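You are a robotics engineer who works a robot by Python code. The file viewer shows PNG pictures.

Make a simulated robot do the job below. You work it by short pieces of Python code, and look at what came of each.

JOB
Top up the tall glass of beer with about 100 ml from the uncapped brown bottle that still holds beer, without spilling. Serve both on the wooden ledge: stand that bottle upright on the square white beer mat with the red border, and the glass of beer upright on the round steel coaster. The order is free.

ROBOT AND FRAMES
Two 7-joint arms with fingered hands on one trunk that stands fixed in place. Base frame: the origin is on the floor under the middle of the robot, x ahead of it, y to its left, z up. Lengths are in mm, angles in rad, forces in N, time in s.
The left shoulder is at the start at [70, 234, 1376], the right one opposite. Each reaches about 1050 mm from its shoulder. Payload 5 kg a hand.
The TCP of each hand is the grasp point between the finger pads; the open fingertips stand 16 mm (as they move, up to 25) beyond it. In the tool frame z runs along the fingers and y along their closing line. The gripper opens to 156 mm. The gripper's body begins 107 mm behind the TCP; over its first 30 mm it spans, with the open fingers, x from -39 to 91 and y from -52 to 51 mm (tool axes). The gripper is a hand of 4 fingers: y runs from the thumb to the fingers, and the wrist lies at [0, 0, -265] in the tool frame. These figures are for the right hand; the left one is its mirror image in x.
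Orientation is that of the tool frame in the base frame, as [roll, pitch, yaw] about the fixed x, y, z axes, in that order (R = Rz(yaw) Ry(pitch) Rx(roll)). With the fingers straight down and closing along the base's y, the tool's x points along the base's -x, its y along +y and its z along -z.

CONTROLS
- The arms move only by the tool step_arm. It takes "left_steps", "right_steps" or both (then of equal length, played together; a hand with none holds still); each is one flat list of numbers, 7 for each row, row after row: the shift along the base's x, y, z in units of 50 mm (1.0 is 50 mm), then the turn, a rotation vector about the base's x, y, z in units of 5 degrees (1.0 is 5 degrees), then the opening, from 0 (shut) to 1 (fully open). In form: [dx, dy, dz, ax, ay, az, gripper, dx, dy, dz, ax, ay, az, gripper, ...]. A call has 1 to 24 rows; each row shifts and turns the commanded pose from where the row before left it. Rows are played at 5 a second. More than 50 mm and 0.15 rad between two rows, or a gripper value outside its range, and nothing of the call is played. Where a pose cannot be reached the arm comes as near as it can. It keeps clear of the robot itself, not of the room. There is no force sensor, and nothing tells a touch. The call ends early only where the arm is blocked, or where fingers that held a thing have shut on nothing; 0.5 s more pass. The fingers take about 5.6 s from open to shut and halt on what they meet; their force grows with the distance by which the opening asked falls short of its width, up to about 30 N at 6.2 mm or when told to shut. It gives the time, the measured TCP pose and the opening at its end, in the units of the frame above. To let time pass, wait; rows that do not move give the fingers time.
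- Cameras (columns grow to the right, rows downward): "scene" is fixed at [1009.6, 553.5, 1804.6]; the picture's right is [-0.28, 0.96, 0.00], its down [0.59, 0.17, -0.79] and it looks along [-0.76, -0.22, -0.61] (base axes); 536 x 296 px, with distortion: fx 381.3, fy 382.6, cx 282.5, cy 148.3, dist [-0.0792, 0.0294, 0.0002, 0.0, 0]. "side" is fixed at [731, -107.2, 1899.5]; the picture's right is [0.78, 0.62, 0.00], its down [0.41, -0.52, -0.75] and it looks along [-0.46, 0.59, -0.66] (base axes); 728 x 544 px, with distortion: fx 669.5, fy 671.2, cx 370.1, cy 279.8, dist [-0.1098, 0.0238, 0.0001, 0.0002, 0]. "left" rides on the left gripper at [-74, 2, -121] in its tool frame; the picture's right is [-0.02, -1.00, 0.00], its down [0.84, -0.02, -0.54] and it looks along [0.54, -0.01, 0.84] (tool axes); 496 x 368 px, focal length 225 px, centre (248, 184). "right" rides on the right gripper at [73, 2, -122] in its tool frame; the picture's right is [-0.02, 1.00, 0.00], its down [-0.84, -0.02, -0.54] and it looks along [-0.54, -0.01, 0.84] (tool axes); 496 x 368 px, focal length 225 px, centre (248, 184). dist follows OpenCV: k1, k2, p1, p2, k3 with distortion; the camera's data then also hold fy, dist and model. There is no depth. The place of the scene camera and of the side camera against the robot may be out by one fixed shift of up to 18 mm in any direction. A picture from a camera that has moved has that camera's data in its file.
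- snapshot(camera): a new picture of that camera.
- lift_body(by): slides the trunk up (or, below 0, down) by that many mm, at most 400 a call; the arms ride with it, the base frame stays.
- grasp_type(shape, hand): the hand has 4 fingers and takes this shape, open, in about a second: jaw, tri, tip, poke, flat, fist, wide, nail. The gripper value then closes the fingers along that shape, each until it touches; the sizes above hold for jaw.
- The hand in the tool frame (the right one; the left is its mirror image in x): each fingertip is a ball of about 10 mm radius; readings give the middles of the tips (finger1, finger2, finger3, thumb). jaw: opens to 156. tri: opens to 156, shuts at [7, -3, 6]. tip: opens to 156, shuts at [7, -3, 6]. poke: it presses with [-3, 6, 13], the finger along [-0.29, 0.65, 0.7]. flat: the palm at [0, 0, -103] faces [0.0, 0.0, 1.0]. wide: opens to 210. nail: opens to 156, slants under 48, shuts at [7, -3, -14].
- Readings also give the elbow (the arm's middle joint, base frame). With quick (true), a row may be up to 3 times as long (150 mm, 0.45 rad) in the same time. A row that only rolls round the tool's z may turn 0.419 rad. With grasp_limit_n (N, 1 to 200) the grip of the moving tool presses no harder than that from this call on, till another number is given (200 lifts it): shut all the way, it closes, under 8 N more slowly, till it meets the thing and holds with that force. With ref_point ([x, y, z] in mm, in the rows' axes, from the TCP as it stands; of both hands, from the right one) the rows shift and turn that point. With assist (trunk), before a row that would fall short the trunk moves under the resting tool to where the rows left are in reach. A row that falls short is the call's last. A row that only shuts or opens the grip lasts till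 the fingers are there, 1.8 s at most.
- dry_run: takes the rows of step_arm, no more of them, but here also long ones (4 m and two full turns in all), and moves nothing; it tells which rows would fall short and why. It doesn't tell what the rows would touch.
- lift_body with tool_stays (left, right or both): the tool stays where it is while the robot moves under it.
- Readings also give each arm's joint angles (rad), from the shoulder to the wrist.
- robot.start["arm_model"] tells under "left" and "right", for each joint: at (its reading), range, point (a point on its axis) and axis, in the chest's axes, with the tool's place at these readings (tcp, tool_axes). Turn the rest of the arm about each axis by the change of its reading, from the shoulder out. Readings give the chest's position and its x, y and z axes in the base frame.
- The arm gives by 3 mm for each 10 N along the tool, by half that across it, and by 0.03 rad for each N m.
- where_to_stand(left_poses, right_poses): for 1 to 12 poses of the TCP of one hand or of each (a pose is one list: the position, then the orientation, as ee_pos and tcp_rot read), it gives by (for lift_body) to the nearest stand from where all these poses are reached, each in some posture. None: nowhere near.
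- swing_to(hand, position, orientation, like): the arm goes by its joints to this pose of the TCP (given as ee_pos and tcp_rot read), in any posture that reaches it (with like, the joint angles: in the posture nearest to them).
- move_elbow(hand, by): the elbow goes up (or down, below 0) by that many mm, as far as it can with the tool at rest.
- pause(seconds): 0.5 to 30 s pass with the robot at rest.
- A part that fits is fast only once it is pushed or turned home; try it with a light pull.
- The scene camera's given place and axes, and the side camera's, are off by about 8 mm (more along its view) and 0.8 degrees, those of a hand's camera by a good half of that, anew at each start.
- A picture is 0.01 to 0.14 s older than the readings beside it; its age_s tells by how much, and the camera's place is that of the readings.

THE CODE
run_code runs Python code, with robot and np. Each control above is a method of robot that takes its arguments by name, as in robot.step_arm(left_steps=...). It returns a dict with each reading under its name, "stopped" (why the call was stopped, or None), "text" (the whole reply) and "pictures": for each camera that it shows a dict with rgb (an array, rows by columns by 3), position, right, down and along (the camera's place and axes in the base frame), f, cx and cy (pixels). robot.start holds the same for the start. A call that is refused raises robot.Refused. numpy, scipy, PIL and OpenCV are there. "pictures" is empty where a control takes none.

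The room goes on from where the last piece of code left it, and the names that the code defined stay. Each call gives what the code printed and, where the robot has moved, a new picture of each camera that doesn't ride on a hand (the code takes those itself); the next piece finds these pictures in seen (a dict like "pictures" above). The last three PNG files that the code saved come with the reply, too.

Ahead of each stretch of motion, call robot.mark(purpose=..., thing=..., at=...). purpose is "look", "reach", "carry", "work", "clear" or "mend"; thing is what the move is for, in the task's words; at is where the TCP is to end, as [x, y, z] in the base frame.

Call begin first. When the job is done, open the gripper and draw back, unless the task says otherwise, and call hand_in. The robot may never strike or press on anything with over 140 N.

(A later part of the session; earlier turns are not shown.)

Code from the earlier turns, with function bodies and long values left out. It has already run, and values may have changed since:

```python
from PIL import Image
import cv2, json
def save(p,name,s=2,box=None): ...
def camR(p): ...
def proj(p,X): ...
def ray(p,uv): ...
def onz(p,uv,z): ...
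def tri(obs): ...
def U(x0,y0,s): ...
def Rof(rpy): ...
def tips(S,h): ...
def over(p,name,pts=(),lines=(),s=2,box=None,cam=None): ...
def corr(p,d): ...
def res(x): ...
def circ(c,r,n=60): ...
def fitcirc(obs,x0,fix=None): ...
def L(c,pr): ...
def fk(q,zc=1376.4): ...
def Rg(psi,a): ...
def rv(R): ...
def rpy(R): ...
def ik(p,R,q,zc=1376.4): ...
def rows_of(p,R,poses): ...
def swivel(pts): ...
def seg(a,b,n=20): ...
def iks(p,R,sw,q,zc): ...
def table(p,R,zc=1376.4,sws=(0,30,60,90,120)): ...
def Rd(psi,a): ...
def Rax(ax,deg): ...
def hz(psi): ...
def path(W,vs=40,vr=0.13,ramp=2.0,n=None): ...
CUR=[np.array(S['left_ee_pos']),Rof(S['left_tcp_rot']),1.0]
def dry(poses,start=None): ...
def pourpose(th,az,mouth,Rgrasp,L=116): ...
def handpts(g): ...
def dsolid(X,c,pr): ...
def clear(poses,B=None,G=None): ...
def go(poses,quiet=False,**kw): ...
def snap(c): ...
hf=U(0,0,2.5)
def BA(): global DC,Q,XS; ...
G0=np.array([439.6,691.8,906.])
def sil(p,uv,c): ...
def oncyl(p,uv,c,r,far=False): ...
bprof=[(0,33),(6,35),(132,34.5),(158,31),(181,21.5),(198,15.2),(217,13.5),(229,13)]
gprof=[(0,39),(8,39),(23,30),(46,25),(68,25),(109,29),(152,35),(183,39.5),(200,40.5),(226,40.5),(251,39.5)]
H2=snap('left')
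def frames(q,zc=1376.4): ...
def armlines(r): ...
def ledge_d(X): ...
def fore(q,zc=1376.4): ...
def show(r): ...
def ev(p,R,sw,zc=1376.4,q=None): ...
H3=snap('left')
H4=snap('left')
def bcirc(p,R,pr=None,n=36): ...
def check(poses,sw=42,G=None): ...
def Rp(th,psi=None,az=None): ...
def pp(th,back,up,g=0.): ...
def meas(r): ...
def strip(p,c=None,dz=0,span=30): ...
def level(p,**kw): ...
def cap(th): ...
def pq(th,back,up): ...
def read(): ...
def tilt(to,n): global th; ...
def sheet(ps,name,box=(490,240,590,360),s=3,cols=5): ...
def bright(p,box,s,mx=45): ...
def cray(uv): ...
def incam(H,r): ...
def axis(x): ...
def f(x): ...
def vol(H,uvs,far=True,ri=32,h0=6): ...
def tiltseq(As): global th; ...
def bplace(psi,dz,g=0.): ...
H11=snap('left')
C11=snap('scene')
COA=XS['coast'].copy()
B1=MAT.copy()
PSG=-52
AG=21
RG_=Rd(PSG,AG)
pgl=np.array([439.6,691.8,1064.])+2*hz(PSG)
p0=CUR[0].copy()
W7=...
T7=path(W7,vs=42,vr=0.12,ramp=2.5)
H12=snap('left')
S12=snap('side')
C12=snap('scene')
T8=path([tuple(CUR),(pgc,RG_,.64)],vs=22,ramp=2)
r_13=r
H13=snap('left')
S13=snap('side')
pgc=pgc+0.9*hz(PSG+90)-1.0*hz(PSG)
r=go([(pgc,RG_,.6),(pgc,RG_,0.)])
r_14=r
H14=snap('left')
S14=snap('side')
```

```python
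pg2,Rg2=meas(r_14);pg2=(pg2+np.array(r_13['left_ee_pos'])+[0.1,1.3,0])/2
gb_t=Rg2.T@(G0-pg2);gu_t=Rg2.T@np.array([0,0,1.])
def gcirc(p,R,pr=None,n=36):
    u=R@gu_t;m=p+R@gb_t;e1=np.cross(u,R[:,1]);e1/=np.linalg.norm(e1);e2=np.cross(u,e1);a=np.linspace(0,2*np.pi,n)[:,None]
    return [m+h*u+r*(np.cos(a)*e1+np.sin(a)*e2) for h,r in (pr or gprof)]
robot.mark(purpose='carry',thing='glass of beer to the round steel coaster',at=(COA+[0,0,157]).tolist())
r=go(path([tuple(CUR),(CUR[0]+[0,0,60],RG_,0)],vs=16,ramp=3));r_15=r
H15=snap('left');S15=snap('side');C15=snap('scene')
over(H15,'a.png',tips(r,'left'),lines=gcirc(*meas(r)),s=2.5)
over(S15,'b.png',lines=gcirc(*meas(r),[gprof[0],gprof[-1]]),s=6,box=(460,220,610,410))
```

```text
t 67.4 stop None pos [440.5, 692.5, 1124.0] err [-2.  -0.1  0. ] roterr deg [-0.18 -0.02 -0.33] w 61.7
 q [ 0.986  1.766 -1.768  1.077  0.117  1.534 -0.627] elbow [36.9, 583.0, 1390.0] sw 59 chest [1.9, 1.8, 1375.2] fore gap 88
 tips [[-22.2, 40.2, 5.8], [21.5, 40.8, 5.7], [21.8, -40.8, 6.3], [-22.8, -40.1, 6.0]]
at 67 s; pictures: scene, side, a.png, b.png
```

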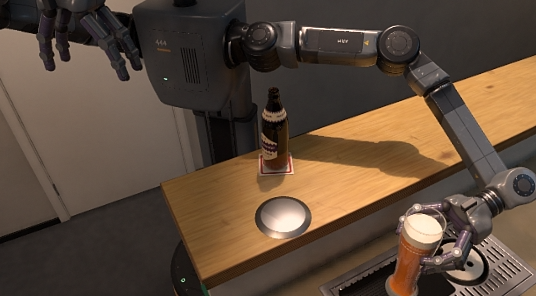

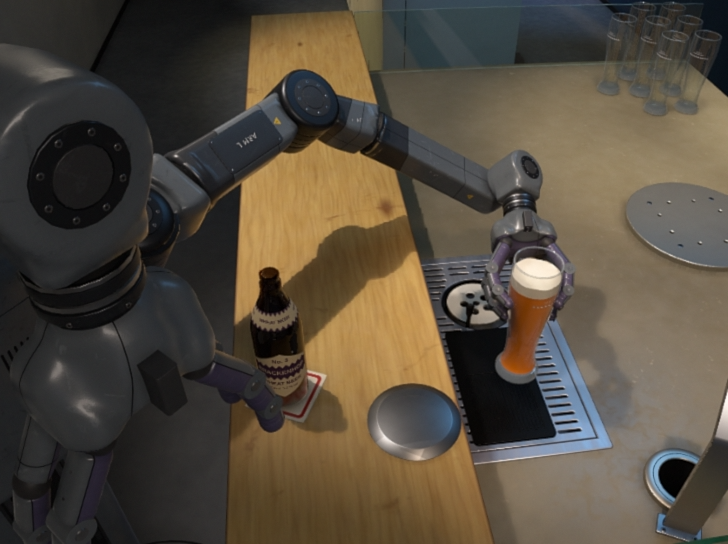

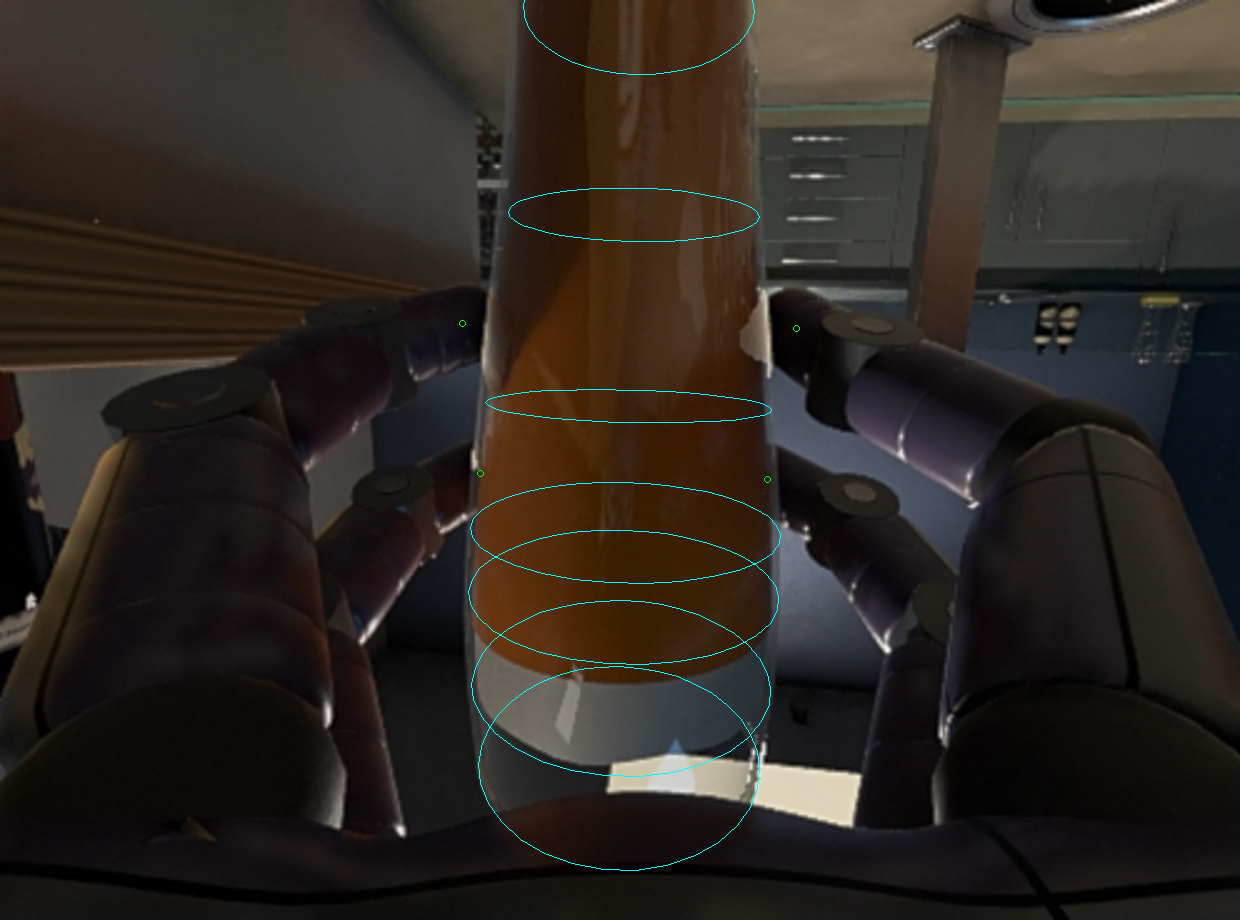

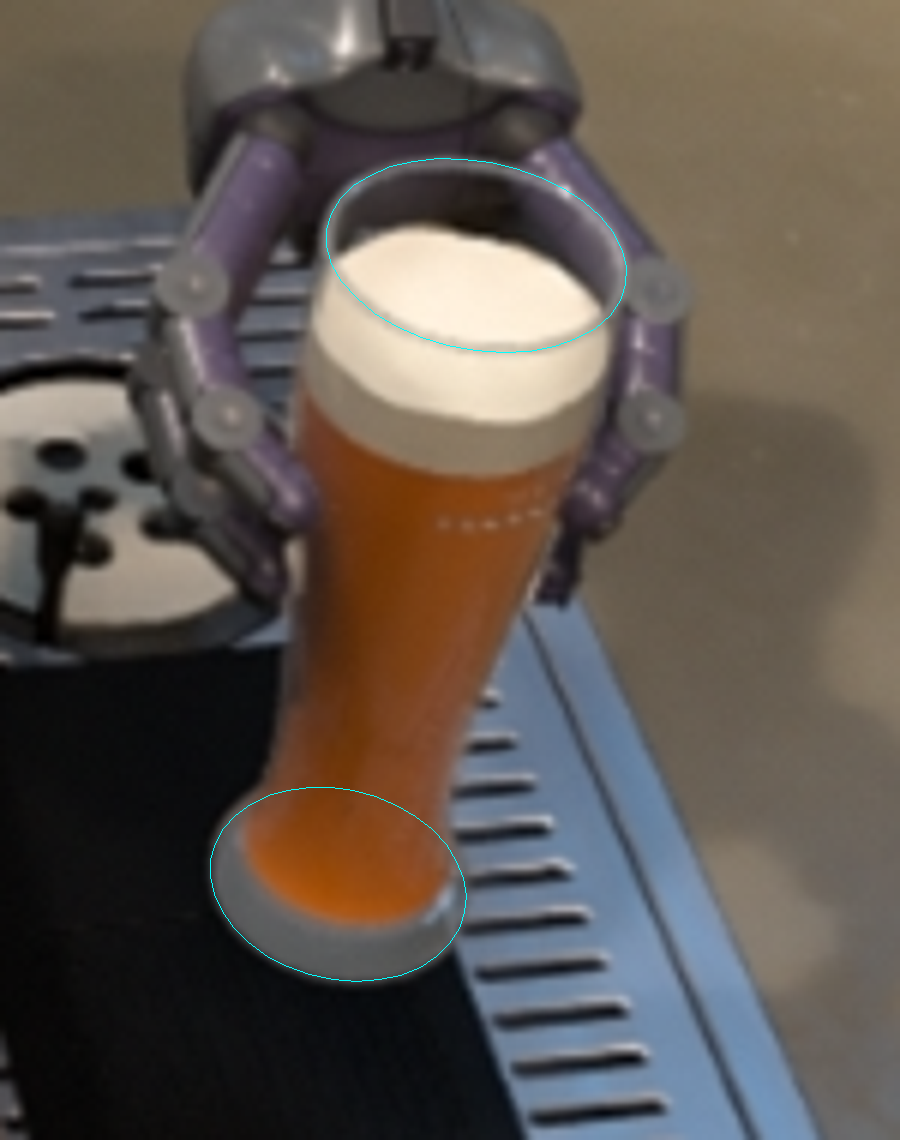

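```python
def gplace(psi,dz,g=0.):
    R=Rd(psi,AG);return COA+[1.8,0.5,dz]-R@gb_t,R,g
W9=[tuple(CUR),(np.array([440,665,1255.]),Rd(-53,AG),0),(np.array([434,580,1325.]),Rd(-55,AG),0),(np.array([427,460,1325.]),Rd(-58,AG),0),gplace(-60,20)]
T9=path(W9,vs=24,ramp=4,n=24)
gfine=[(h,np.interp(h,*np.array(gprof).T)) for h in np.arange(0,251,10)]
q=np.array(r['left_joint angles']);mins=[]
for p,R,g in T9:
    q,e,fg=ev(p,R,70,q=q);pts,ax=frames(q);H=handpts(.45);X=p+H[:,:3]@R.T
    mins.append([ledge_d(np.vstack(gcirc(p,R,gfine))).min(),fg,dsolid(np.vstack([fore(q),seg(pts[1],pts[3]),seg(pts[3],pts[4])]),B1,bprof).min()-70,(dsolid(X,B1,bprof)-H[:,3]).min()])
mins=np.array(mins);print(mins.min(0),mins[:,0].round());tx=dry(T9);print(tx)
assert mins.min()>25 and tx.startswith('every')
r=go(T9);r_16=r
H16=snap('left');S16=snap('side');C16=snap('scene')
over(H16,'a.png',lines=gcirc(*meas(r))+[circ(COA,53)],s=2.5)
over(S16,'b.png',lines=gcirc(*meas(r),[gprof[0],gprof[-1]])+[circ(COA,53)],s=5,box=(340,240,520,470))
over(C16,'c.png',lines=gcirc(*meas(r),[gprof[0],gprof[-1]])+[circ(COA,53)],s=7,box=(230,90,350,245))
```

```text
[ 29.67324448  82.74361369  99.45436433 103.63586335] [123. 123. 122. 121. 118. 114. 108. 102.  94.  85.  79.  74.  68.  60.  55.  55.  55.  55.  54.  49.  41.  35.  31.  30.]
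every row is in reach
left fingertips at the last pose, as now bent (base frame): [[385.0, 371.0, 1277.0], [392.0, 357.0, 1318.0], [464.0, 398.0, 1318.0], [455.0, 411.0, 1276.0]]
t 72.5 stop None pos [422.0, 389.5, 1298.8] err [-0.8  0.2 -1.2] roterr deg [ 0.08  0.35 -0.26] w 61.7
 q [ 1.133  2.292 -1.454  2.135 -0.131  1.129 -0.204] elbow [-116.1, 517.3, 1467.5] sw 75 chest [1.5, 0.8, 1376.5] fore gap 175
 tips [[-22.2, 40.2, 5.8], [21.5, 40.8, 5.7], [21.8, -40.8, 6.3], [-22.8, -40.1, 6.0]]
at 73 s; pictures: scene, side, a.png, b.png, c.png
```

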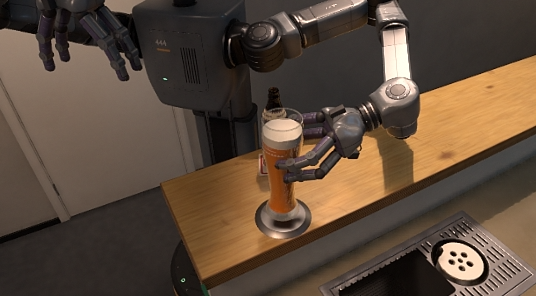

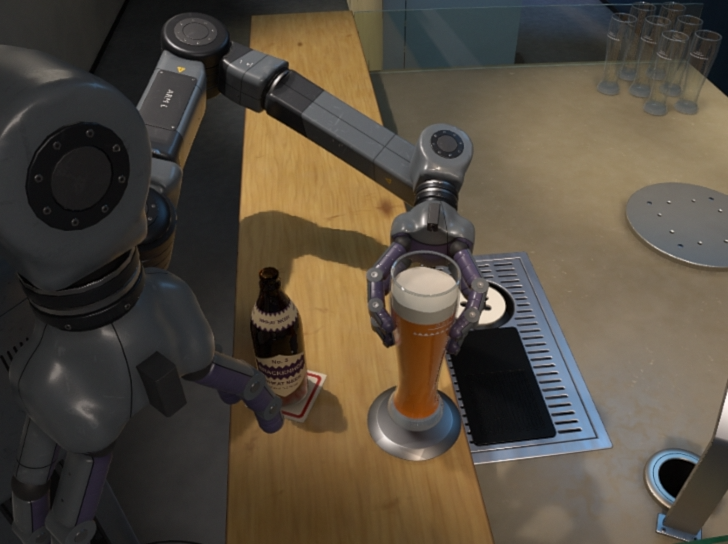

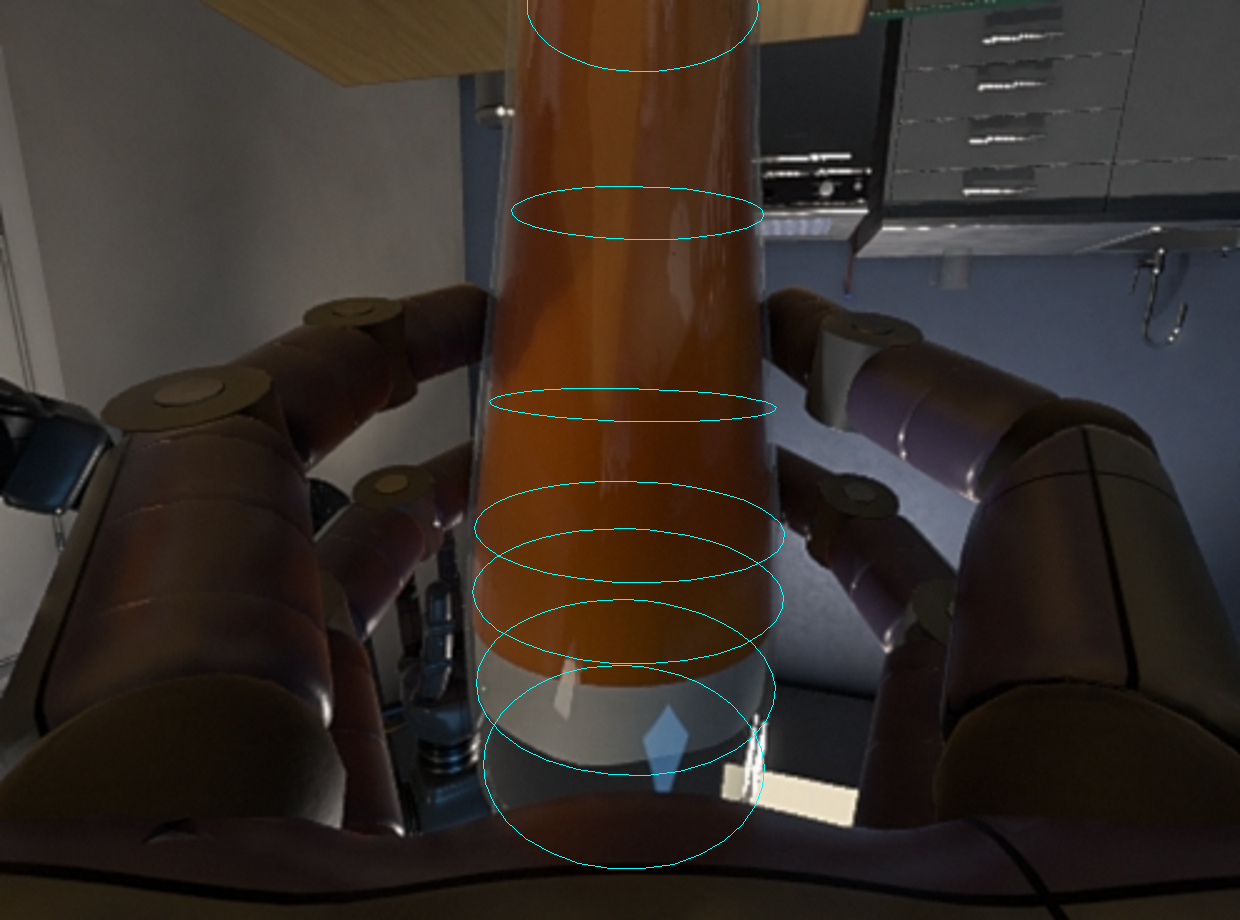

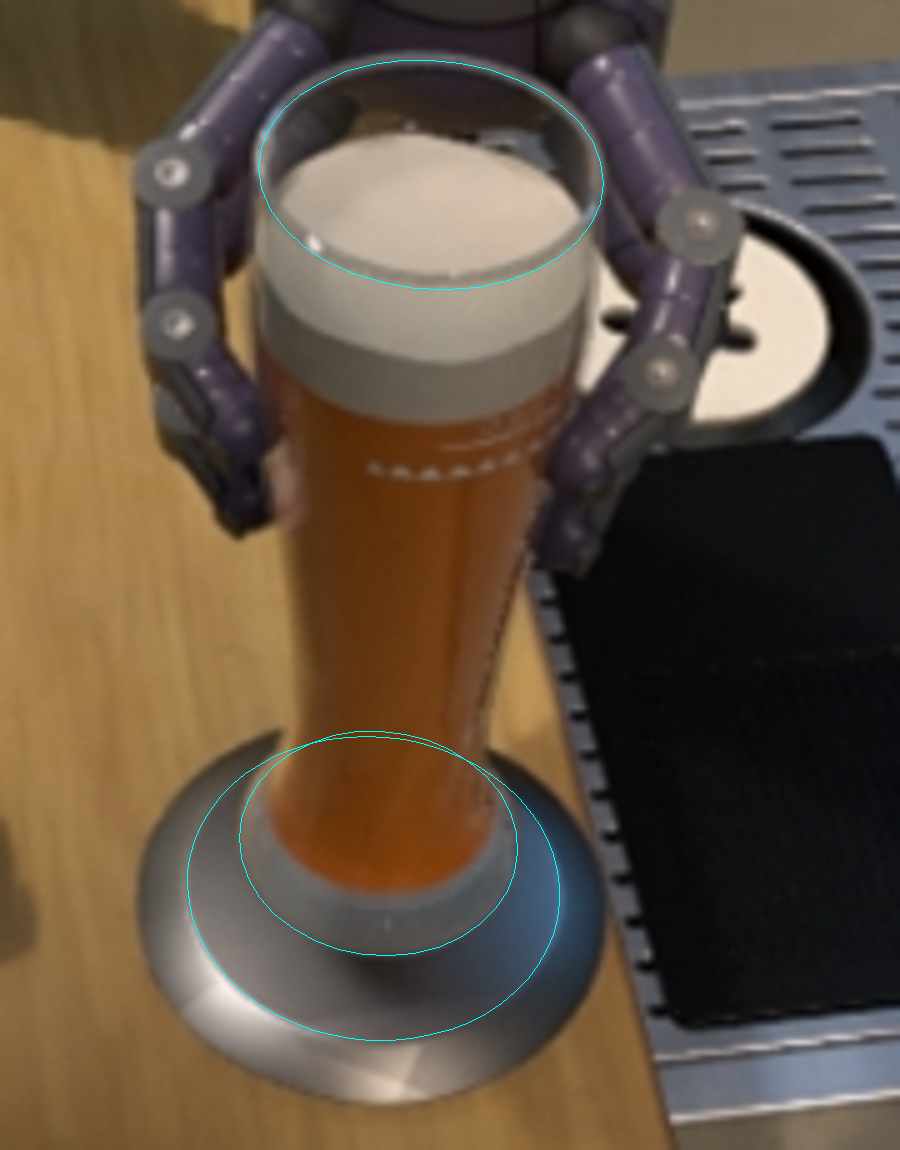

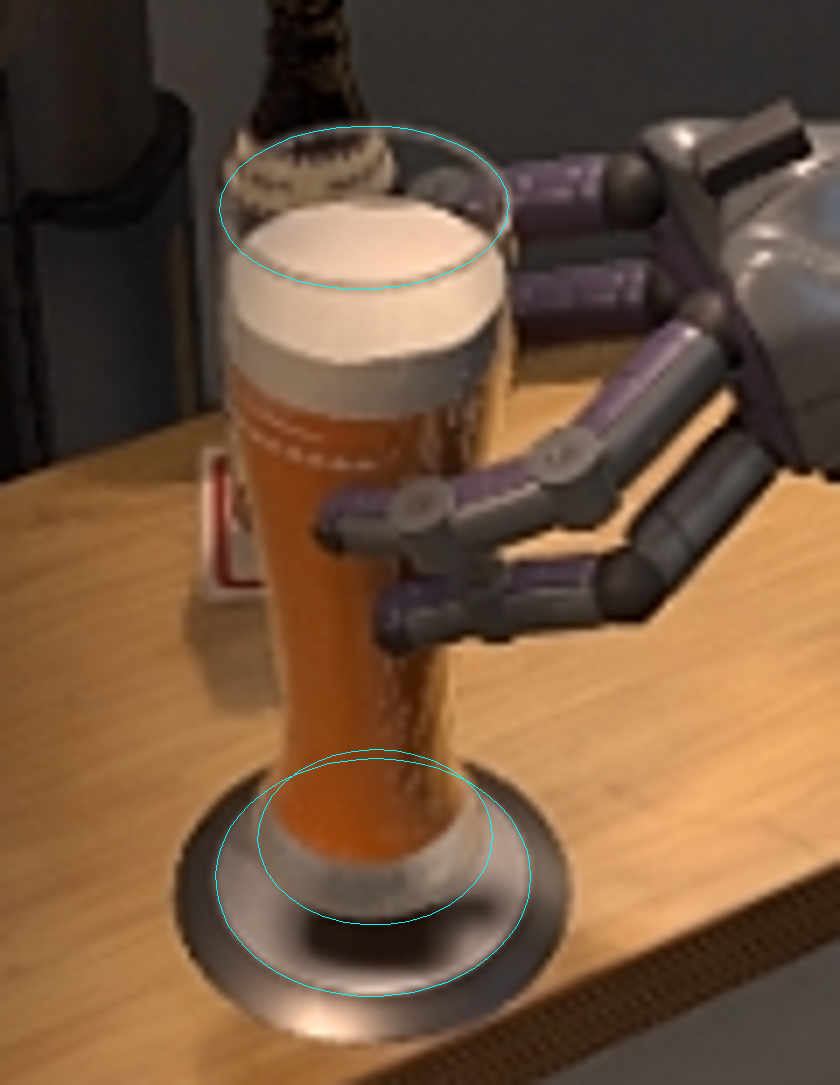

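```python
pt=CUR[0]+[-0.3,-0.9,-21.0]
r=go(path([tuple(CUR),(pt,Rd(-60,AG+0.5),0)],vs=5,ramp=2.5));r_17=r
H17=snap('left');S17=snap('side');C17=snap('scene')
sheet([H16,H17],'a.png',box=(170,150,330,330),s=4,cols=2)
sheet([S16,S17],'b.png',box=(360,245,470,465),s=5,cols=2)
sheet([C16,C17],'c.png',box=(250,180,320,245),s=10,cols=2)
def shift(a,b,box):
    A=cv2.resize(np.asarray(a['rgb']).astype(np.float32),None,fx=8,fy=8,interpolation=cv2.INTER_CUBIC);Bm=cv2.resize(np.asarray(b['rgb']).astype(np.float32),None,fx=8,fy=8,interpolation=cv2.INTER_CUBIC)
    x0,y0,x1,y1=[8*v for v in box];m=160
    o=cv2.matchTemplate(Bm[y0-m:y1+m,x0-m:x1+m],A[y0:y1,x0:x1],cv2.TM_CCOEFF_NORMED);return (np.array(cv2.minMaxLoc(o)[3])-m)/8
Xr=COA+[20,-20,19+205]
def moved(Sa,Ca,Sb,Cb,dy=0):
    return tri([(Sa,proj(Sa,Xr)[0]+shift(Sa,Sb,(400,305+dy,450,340+dy))),(Ca,proj(Ca,Xr)[0]+shift(Ca,Cb,(267,135+int(dy*.7),297,158+int(dy*.7))))])-Xr
print(moved(S16,C16,S17,C17))
```

```text
t 74.1 stop None pos [421.9, 388.3, 1280.3] err [-0.6 -0.1  1.3] roterr deg [ 0.02  0.15 -0.17] w 62.0
 q [ 1.127  2.279 -1.491  2.135 -0.141  1.112 -0.241] elbow [-109.8, 522.8, 1464.2] sw 74 chest [1.2, 0.8, 1376.5] fore gap 157
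 tips [[-22.2, 40.2, 5.8], [21.5, 40.8, 5.7], [21.8, -41.6, 5.5], [-22.5, -40.2, 5.9]]
[ -1.14252125  -0.75159447 -19.65101202]
at 74 s; pictures: scene, side, a.png, b.png, c.png
```

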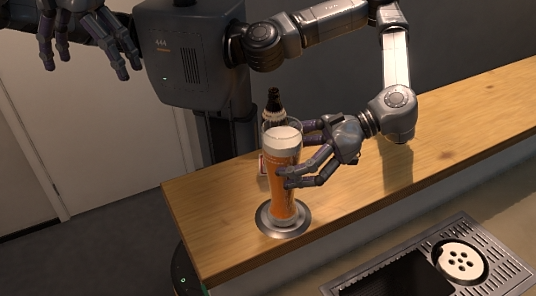

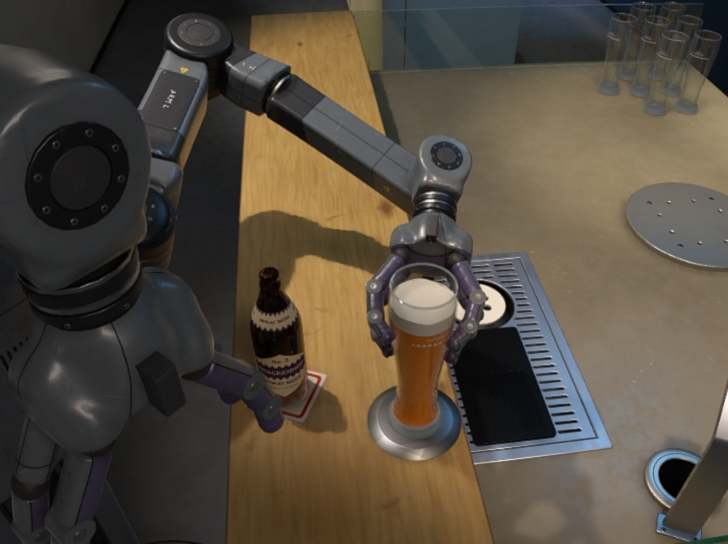

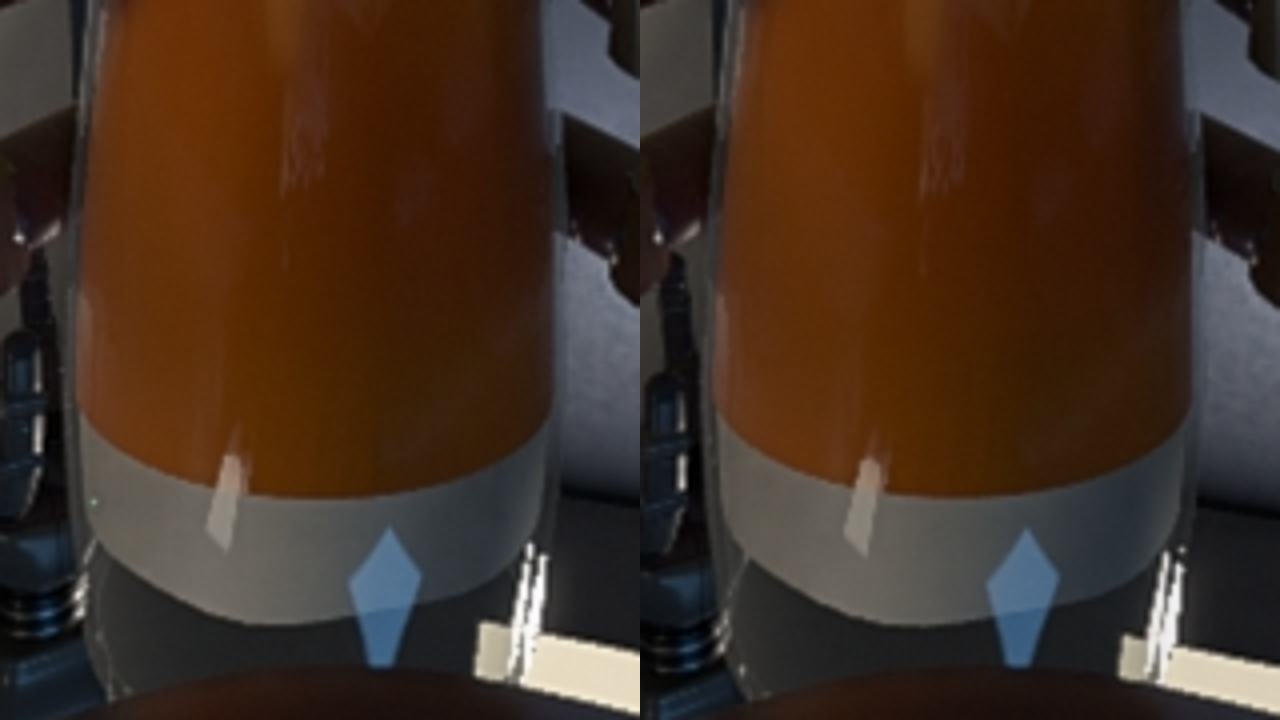

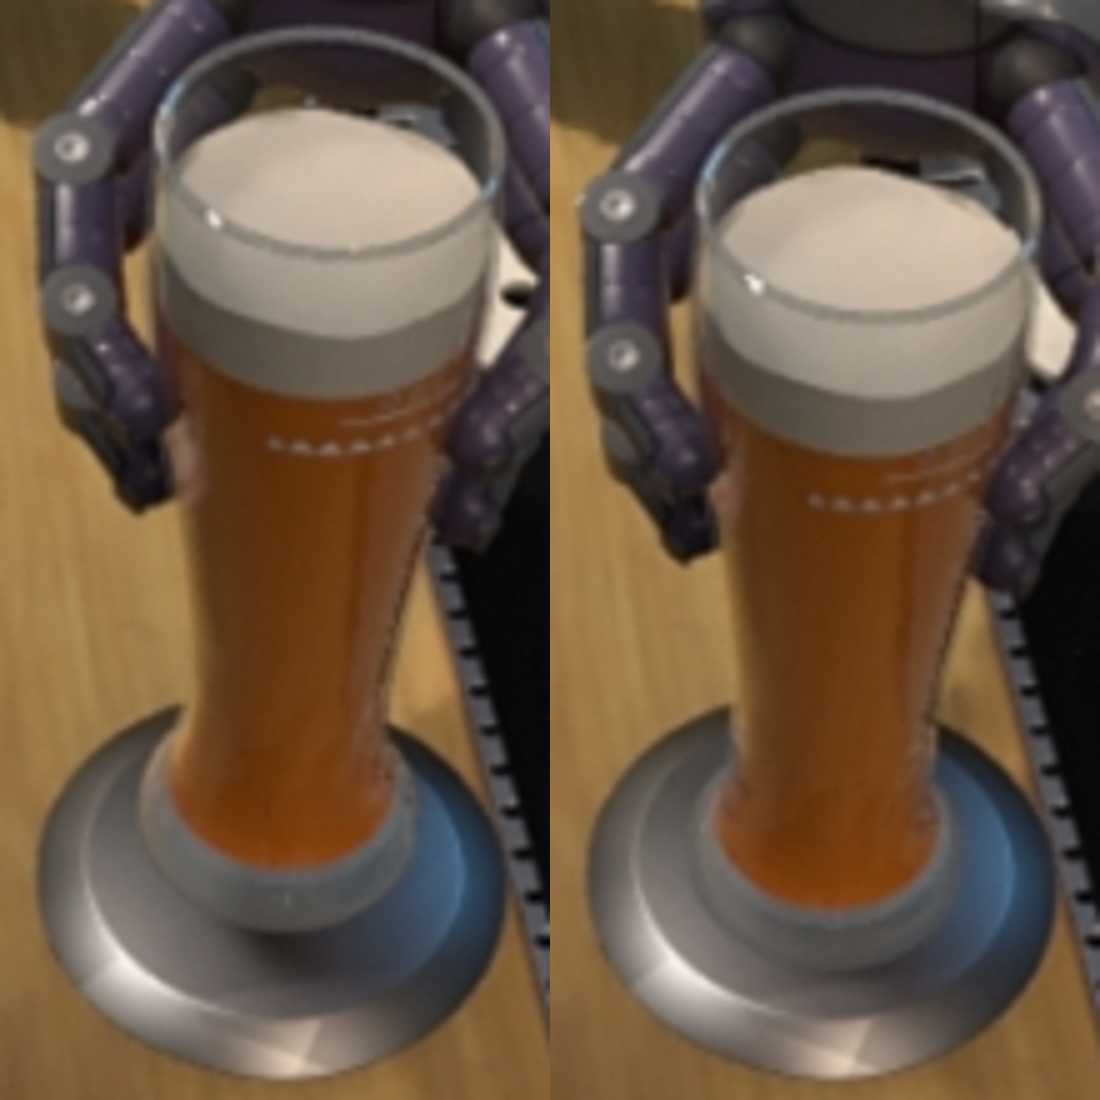

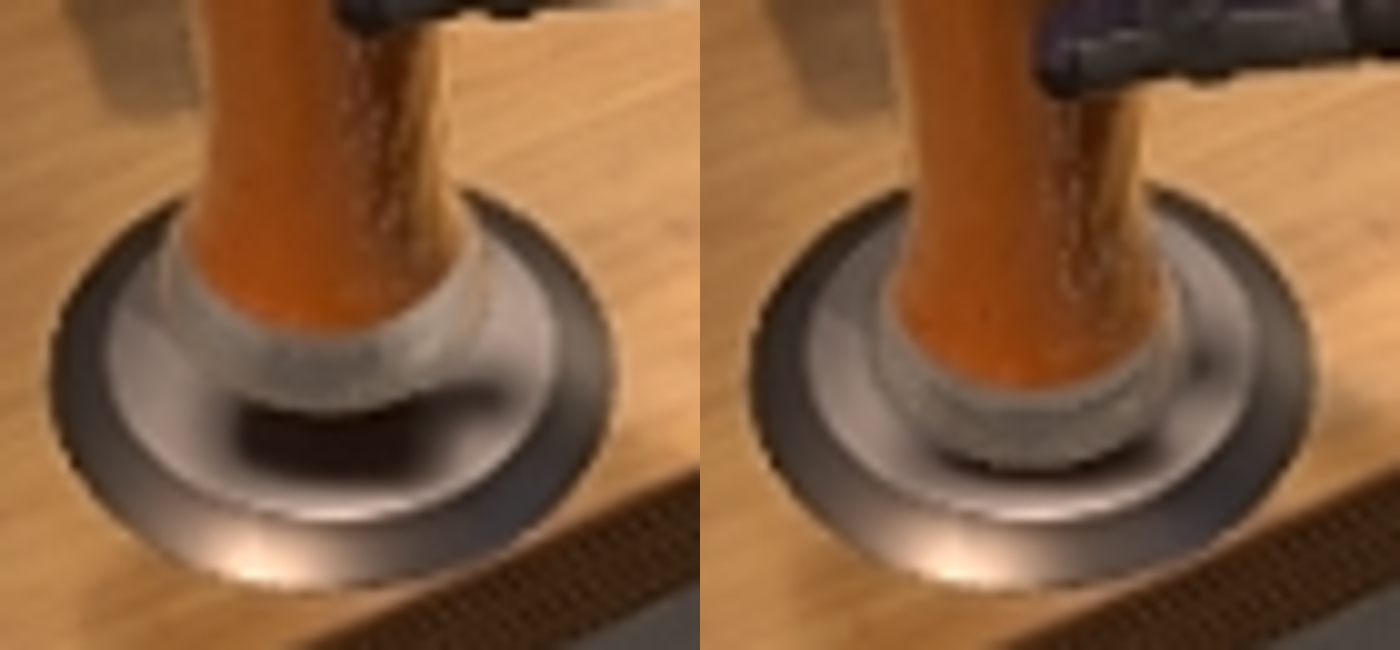

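```python
r=go([(CUR[0]+[0,0,-1],CUR[1],0),(CUR[0]+[0,0,-2],CUR[1],0)])
S18=snap('side');C18=snap('scene');d=moved(S17,C17,S18,C18,12);print(d)
p0=CUR[0].copy()
W10=[(p0,CUR[1],.68),(p0-95*hz(-60)+[0,0,10],CUR[1],.74),(p0-185*hz(-60)+[0,0,70],CUR[1],.8)]
T10=path(W10,vs=32,ramp=2.5);clear(T10,B=B1,G=COA);print(dry(T10))
```

```text
t 74.9 stop None pos [420.7, 387.8, 1278.3] err [-1.8 -0.6  1.3] roterr deg [ 0.02  0.15 -0.29] w 62.0
 q [ 1.126  2.279 -1.492  2.135 -0.141  1.11  -0.244] elbow [-109.8, 522.8, 1464.2] sw 74 chest [0.4, -0.2, 1375.6] fore gap 155
 tips [[-22.2, 40.2, 5.8], [21.5, 40.8, 5.7], [21.8, -41.6, 5.5], [-22.5, -40.2, 5.9]]
[ 0.21811229 -0.25581416 -0.30423374]
[ 419.  394. 1277.] g0.68 ledge 117 bottle 82 glass 12 wrist [ 296.  607. 1374.] reach 437
[ 410.  410. 1278.] g0.69 ledge 118 bottle 83 glass 13 wrist [ 287.  624. 1375.] reach 447
[ 395.  437. 1281.] g0.71 ledge 121 bottle 85 glass 23 wrist [ 271.  650. 1378.] reach 463
[ 379.  464. 1285.] g0.73 ledge 125 bottle 94 glass 43 wrist [ 256.  677. 1383.] reach 481
[ 364.  489. 1294.] g0.75 ledge 134 bottle 107 glass 66 wrist [ 241.  703. 1391.] reach 500
[ 351.  513. 1309.] g0.77 ledge 150 bottle 126 glass 89 wrist [ 227.  726. 1407.] reach 519
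[ 339.  533. 1329.] g0.79 ledge 170 bottle 146 glass 111 wrist [ 215.  747. 1426.] reach 537
[ 332.  545. 1342.] g0.80 ledge 183 bottle 158 glass 124 wrist [ 209.  758. 1440.] reach 547
[ 330.  549. 1347.] g0.80 ledge 188 bottle 162 glass 128 wrist [ 207.  762. 1444.] reach 551
every row is in reach
left fingertips at the last pose, as now bent (base frame): [[293.0, 531.0, 1324.0], [300.0, 516.0, 1365.0], [370.0, 558.0, 1365.0], [362.0, 571.0, 1324.0]]
at 75 s; pictures: scene, side
```

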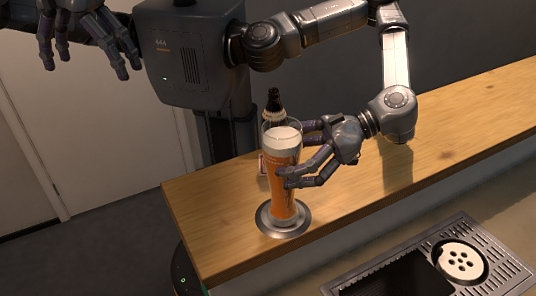

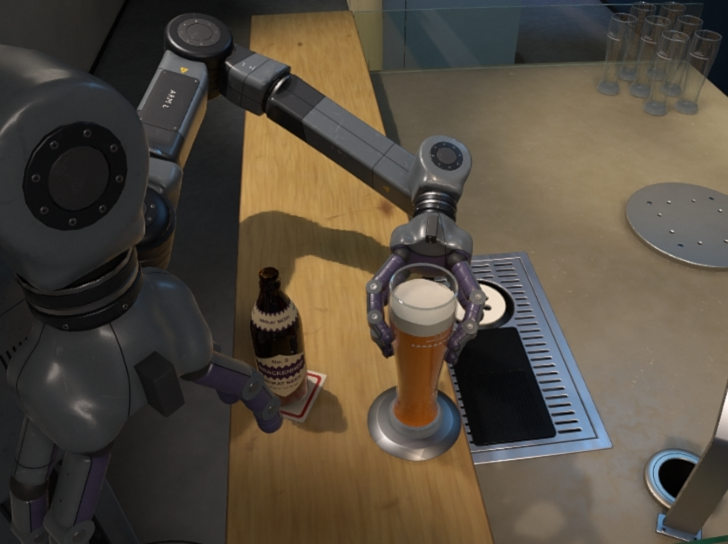

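```python
robot.mark(purpose='clear',thing='glass of beer',at=W10[-1][0].tolist())
r=go([(p0,CUR[1],.68)])
if r['left_gripper_width']<101: r=go([(p0,CUR[1],.68)])
assert r['left_gripper_width']>99
r=go(T10)
H19=snap('left');S19=snap('side');C19=snap('scene');print(moved(S18,C18,S19,C19,12),level(S19,c=COA,dz=COA[2]-907))
Image.fromarray(np.asarray(H19['rgb']).astype(np.uint8)).rotate(180).resize((1240,920),Image.BICUBIC).save('a.png')
save(S19,'b.png',3,(220,230,680,500))
save(snap('right'),'c.png',4,(296,0,496,160))
```

```text
t 77.2 stop None pos [421.5, 389.6, 1275.9] err [-1.   1.2 -1.1] roterr deg [ 0.03  0.13 -0.23] w 103.1
 q [ 1.126  2.276 -1.496  2.131 -0.141  1.11  -0.246] elbow [-110.2, 523.0, 1465.9] sw 74 chest [-0.0, -0.2, 1375.5] fore gap 153
 tips [[-22.2, 61.7, 5.9], [22.2, 61.8, 5.9], [21.1, -61.8, 6.5], [-22.0, -63.4, 5.6]]
t 79.3 stop None pos [327.1, 548.4, 1346.4] err [-2.9 -0.2 -0.6] roterr deg [ 0.03  0.13 -0.23] w 122.7
 q [ 1.121  2.365 -1.456  1.744 -0.11   1.587 -0.278] elbow [-133.1, 501.4, 1478.1] sw 74 chest [0.6, 0.8, 1376.5] fore gap 227
 tips [[-22.2, 71.5, 6.7], [21.6, 71.5, 7.7], [22.3, -71.0, 5.2], [-22.1, -72.5, 6.4]]
[0.32708126 0.05111921 0.14192579] (np.float64(1113.25), np.float64(1133.5))
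at 79 s; pictures: scene, side, a.png, b.png, c.png
```

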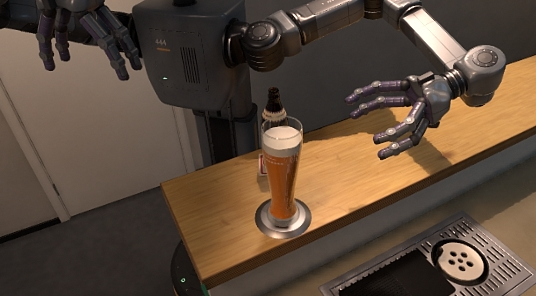

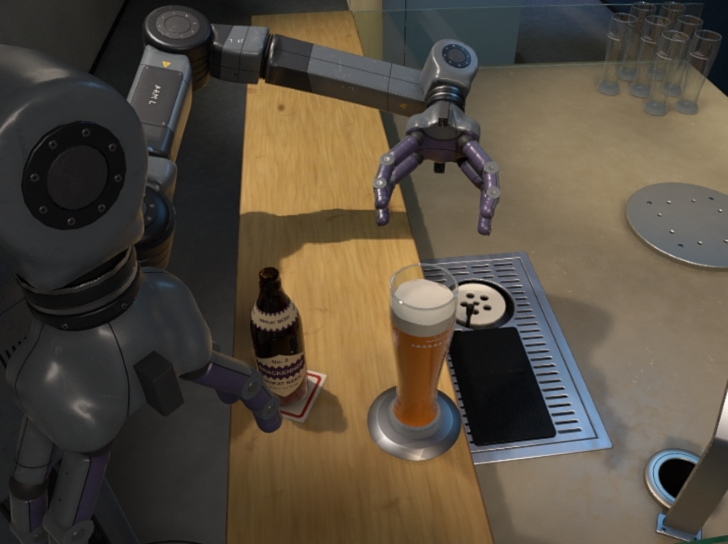

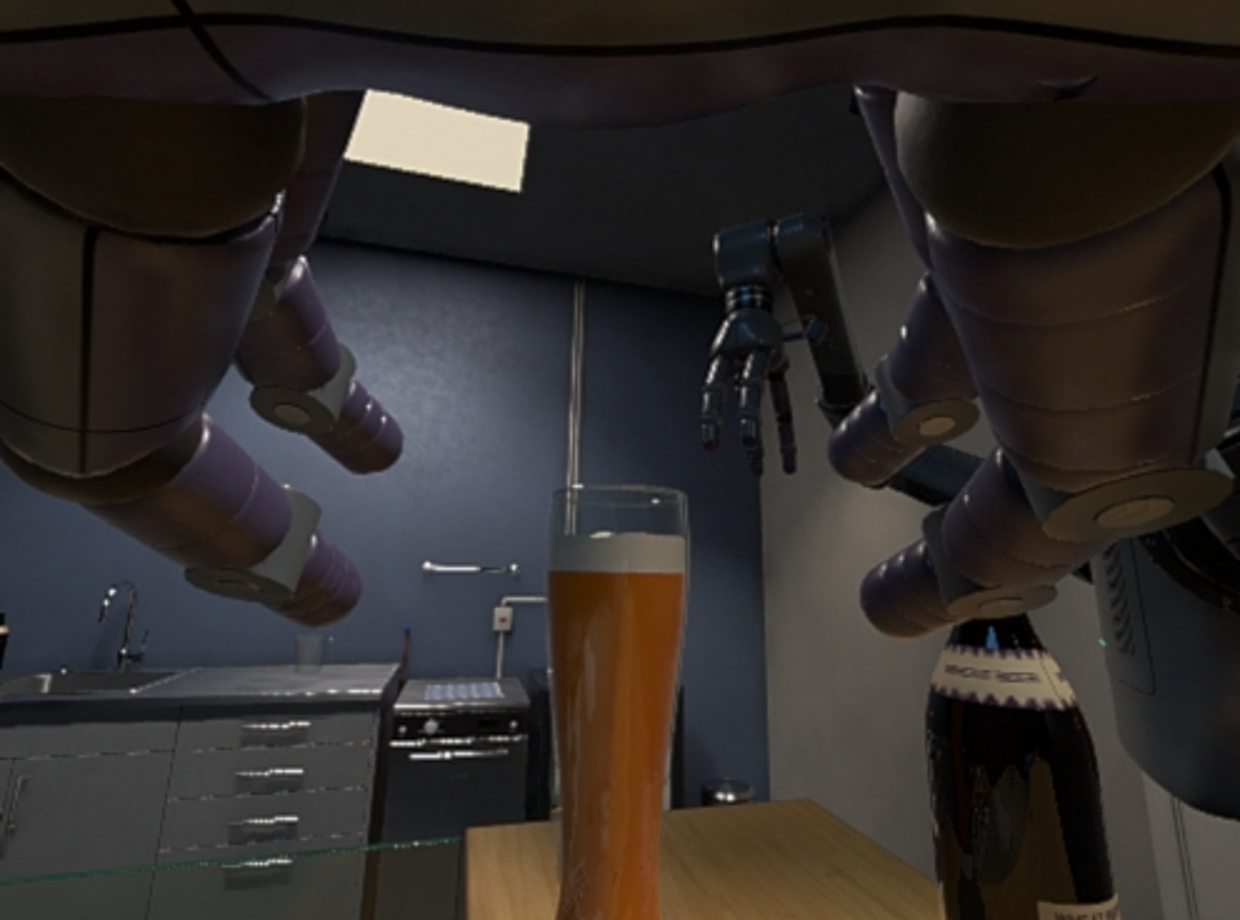

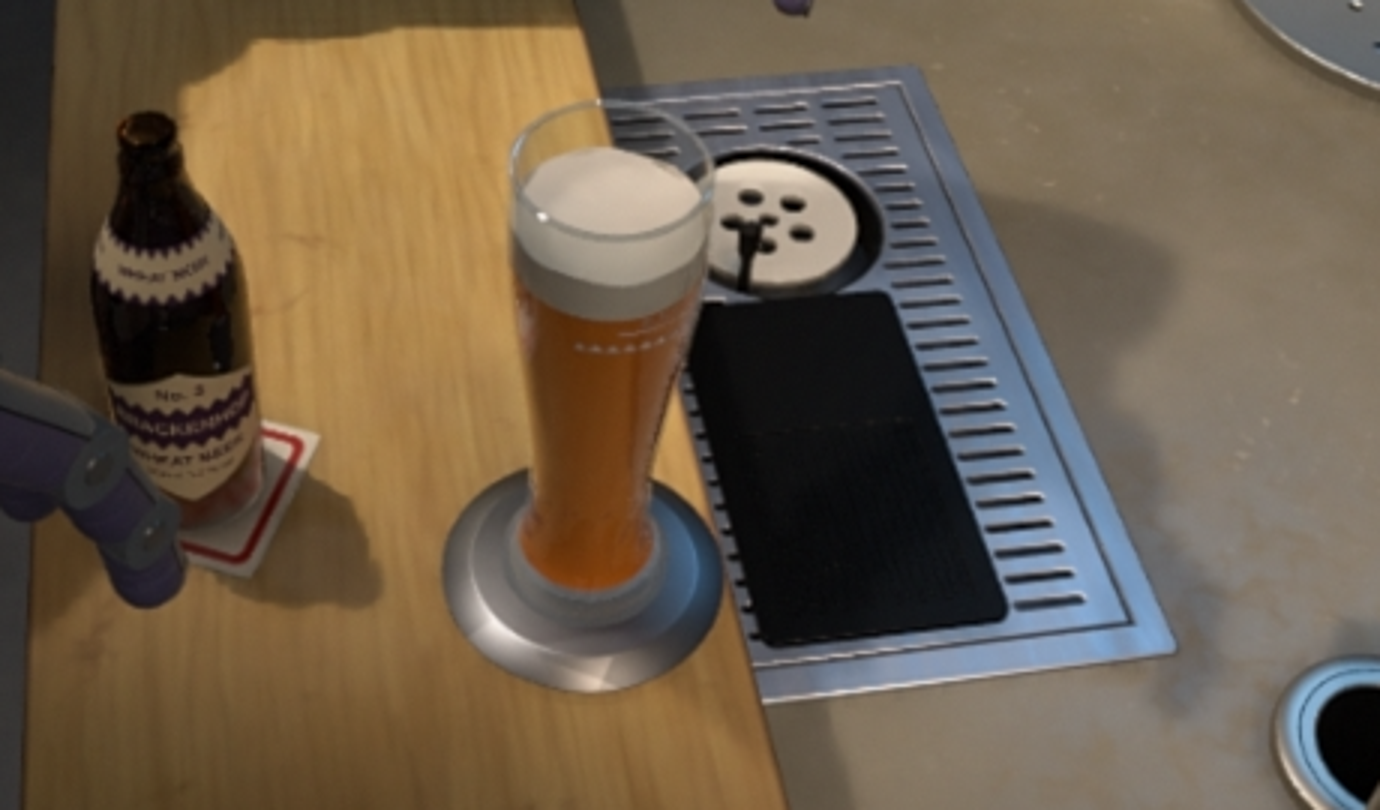

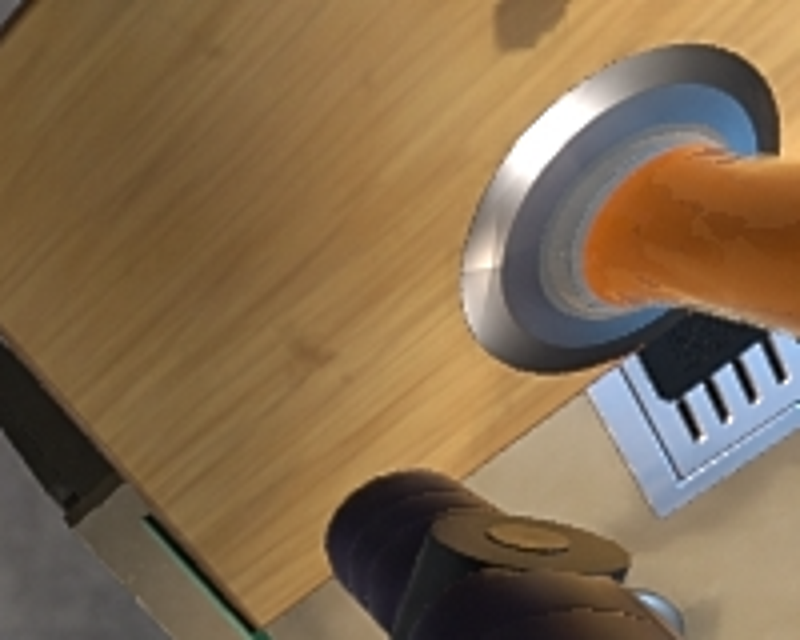

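Request:
hand_in()

```text
Handed in.
```

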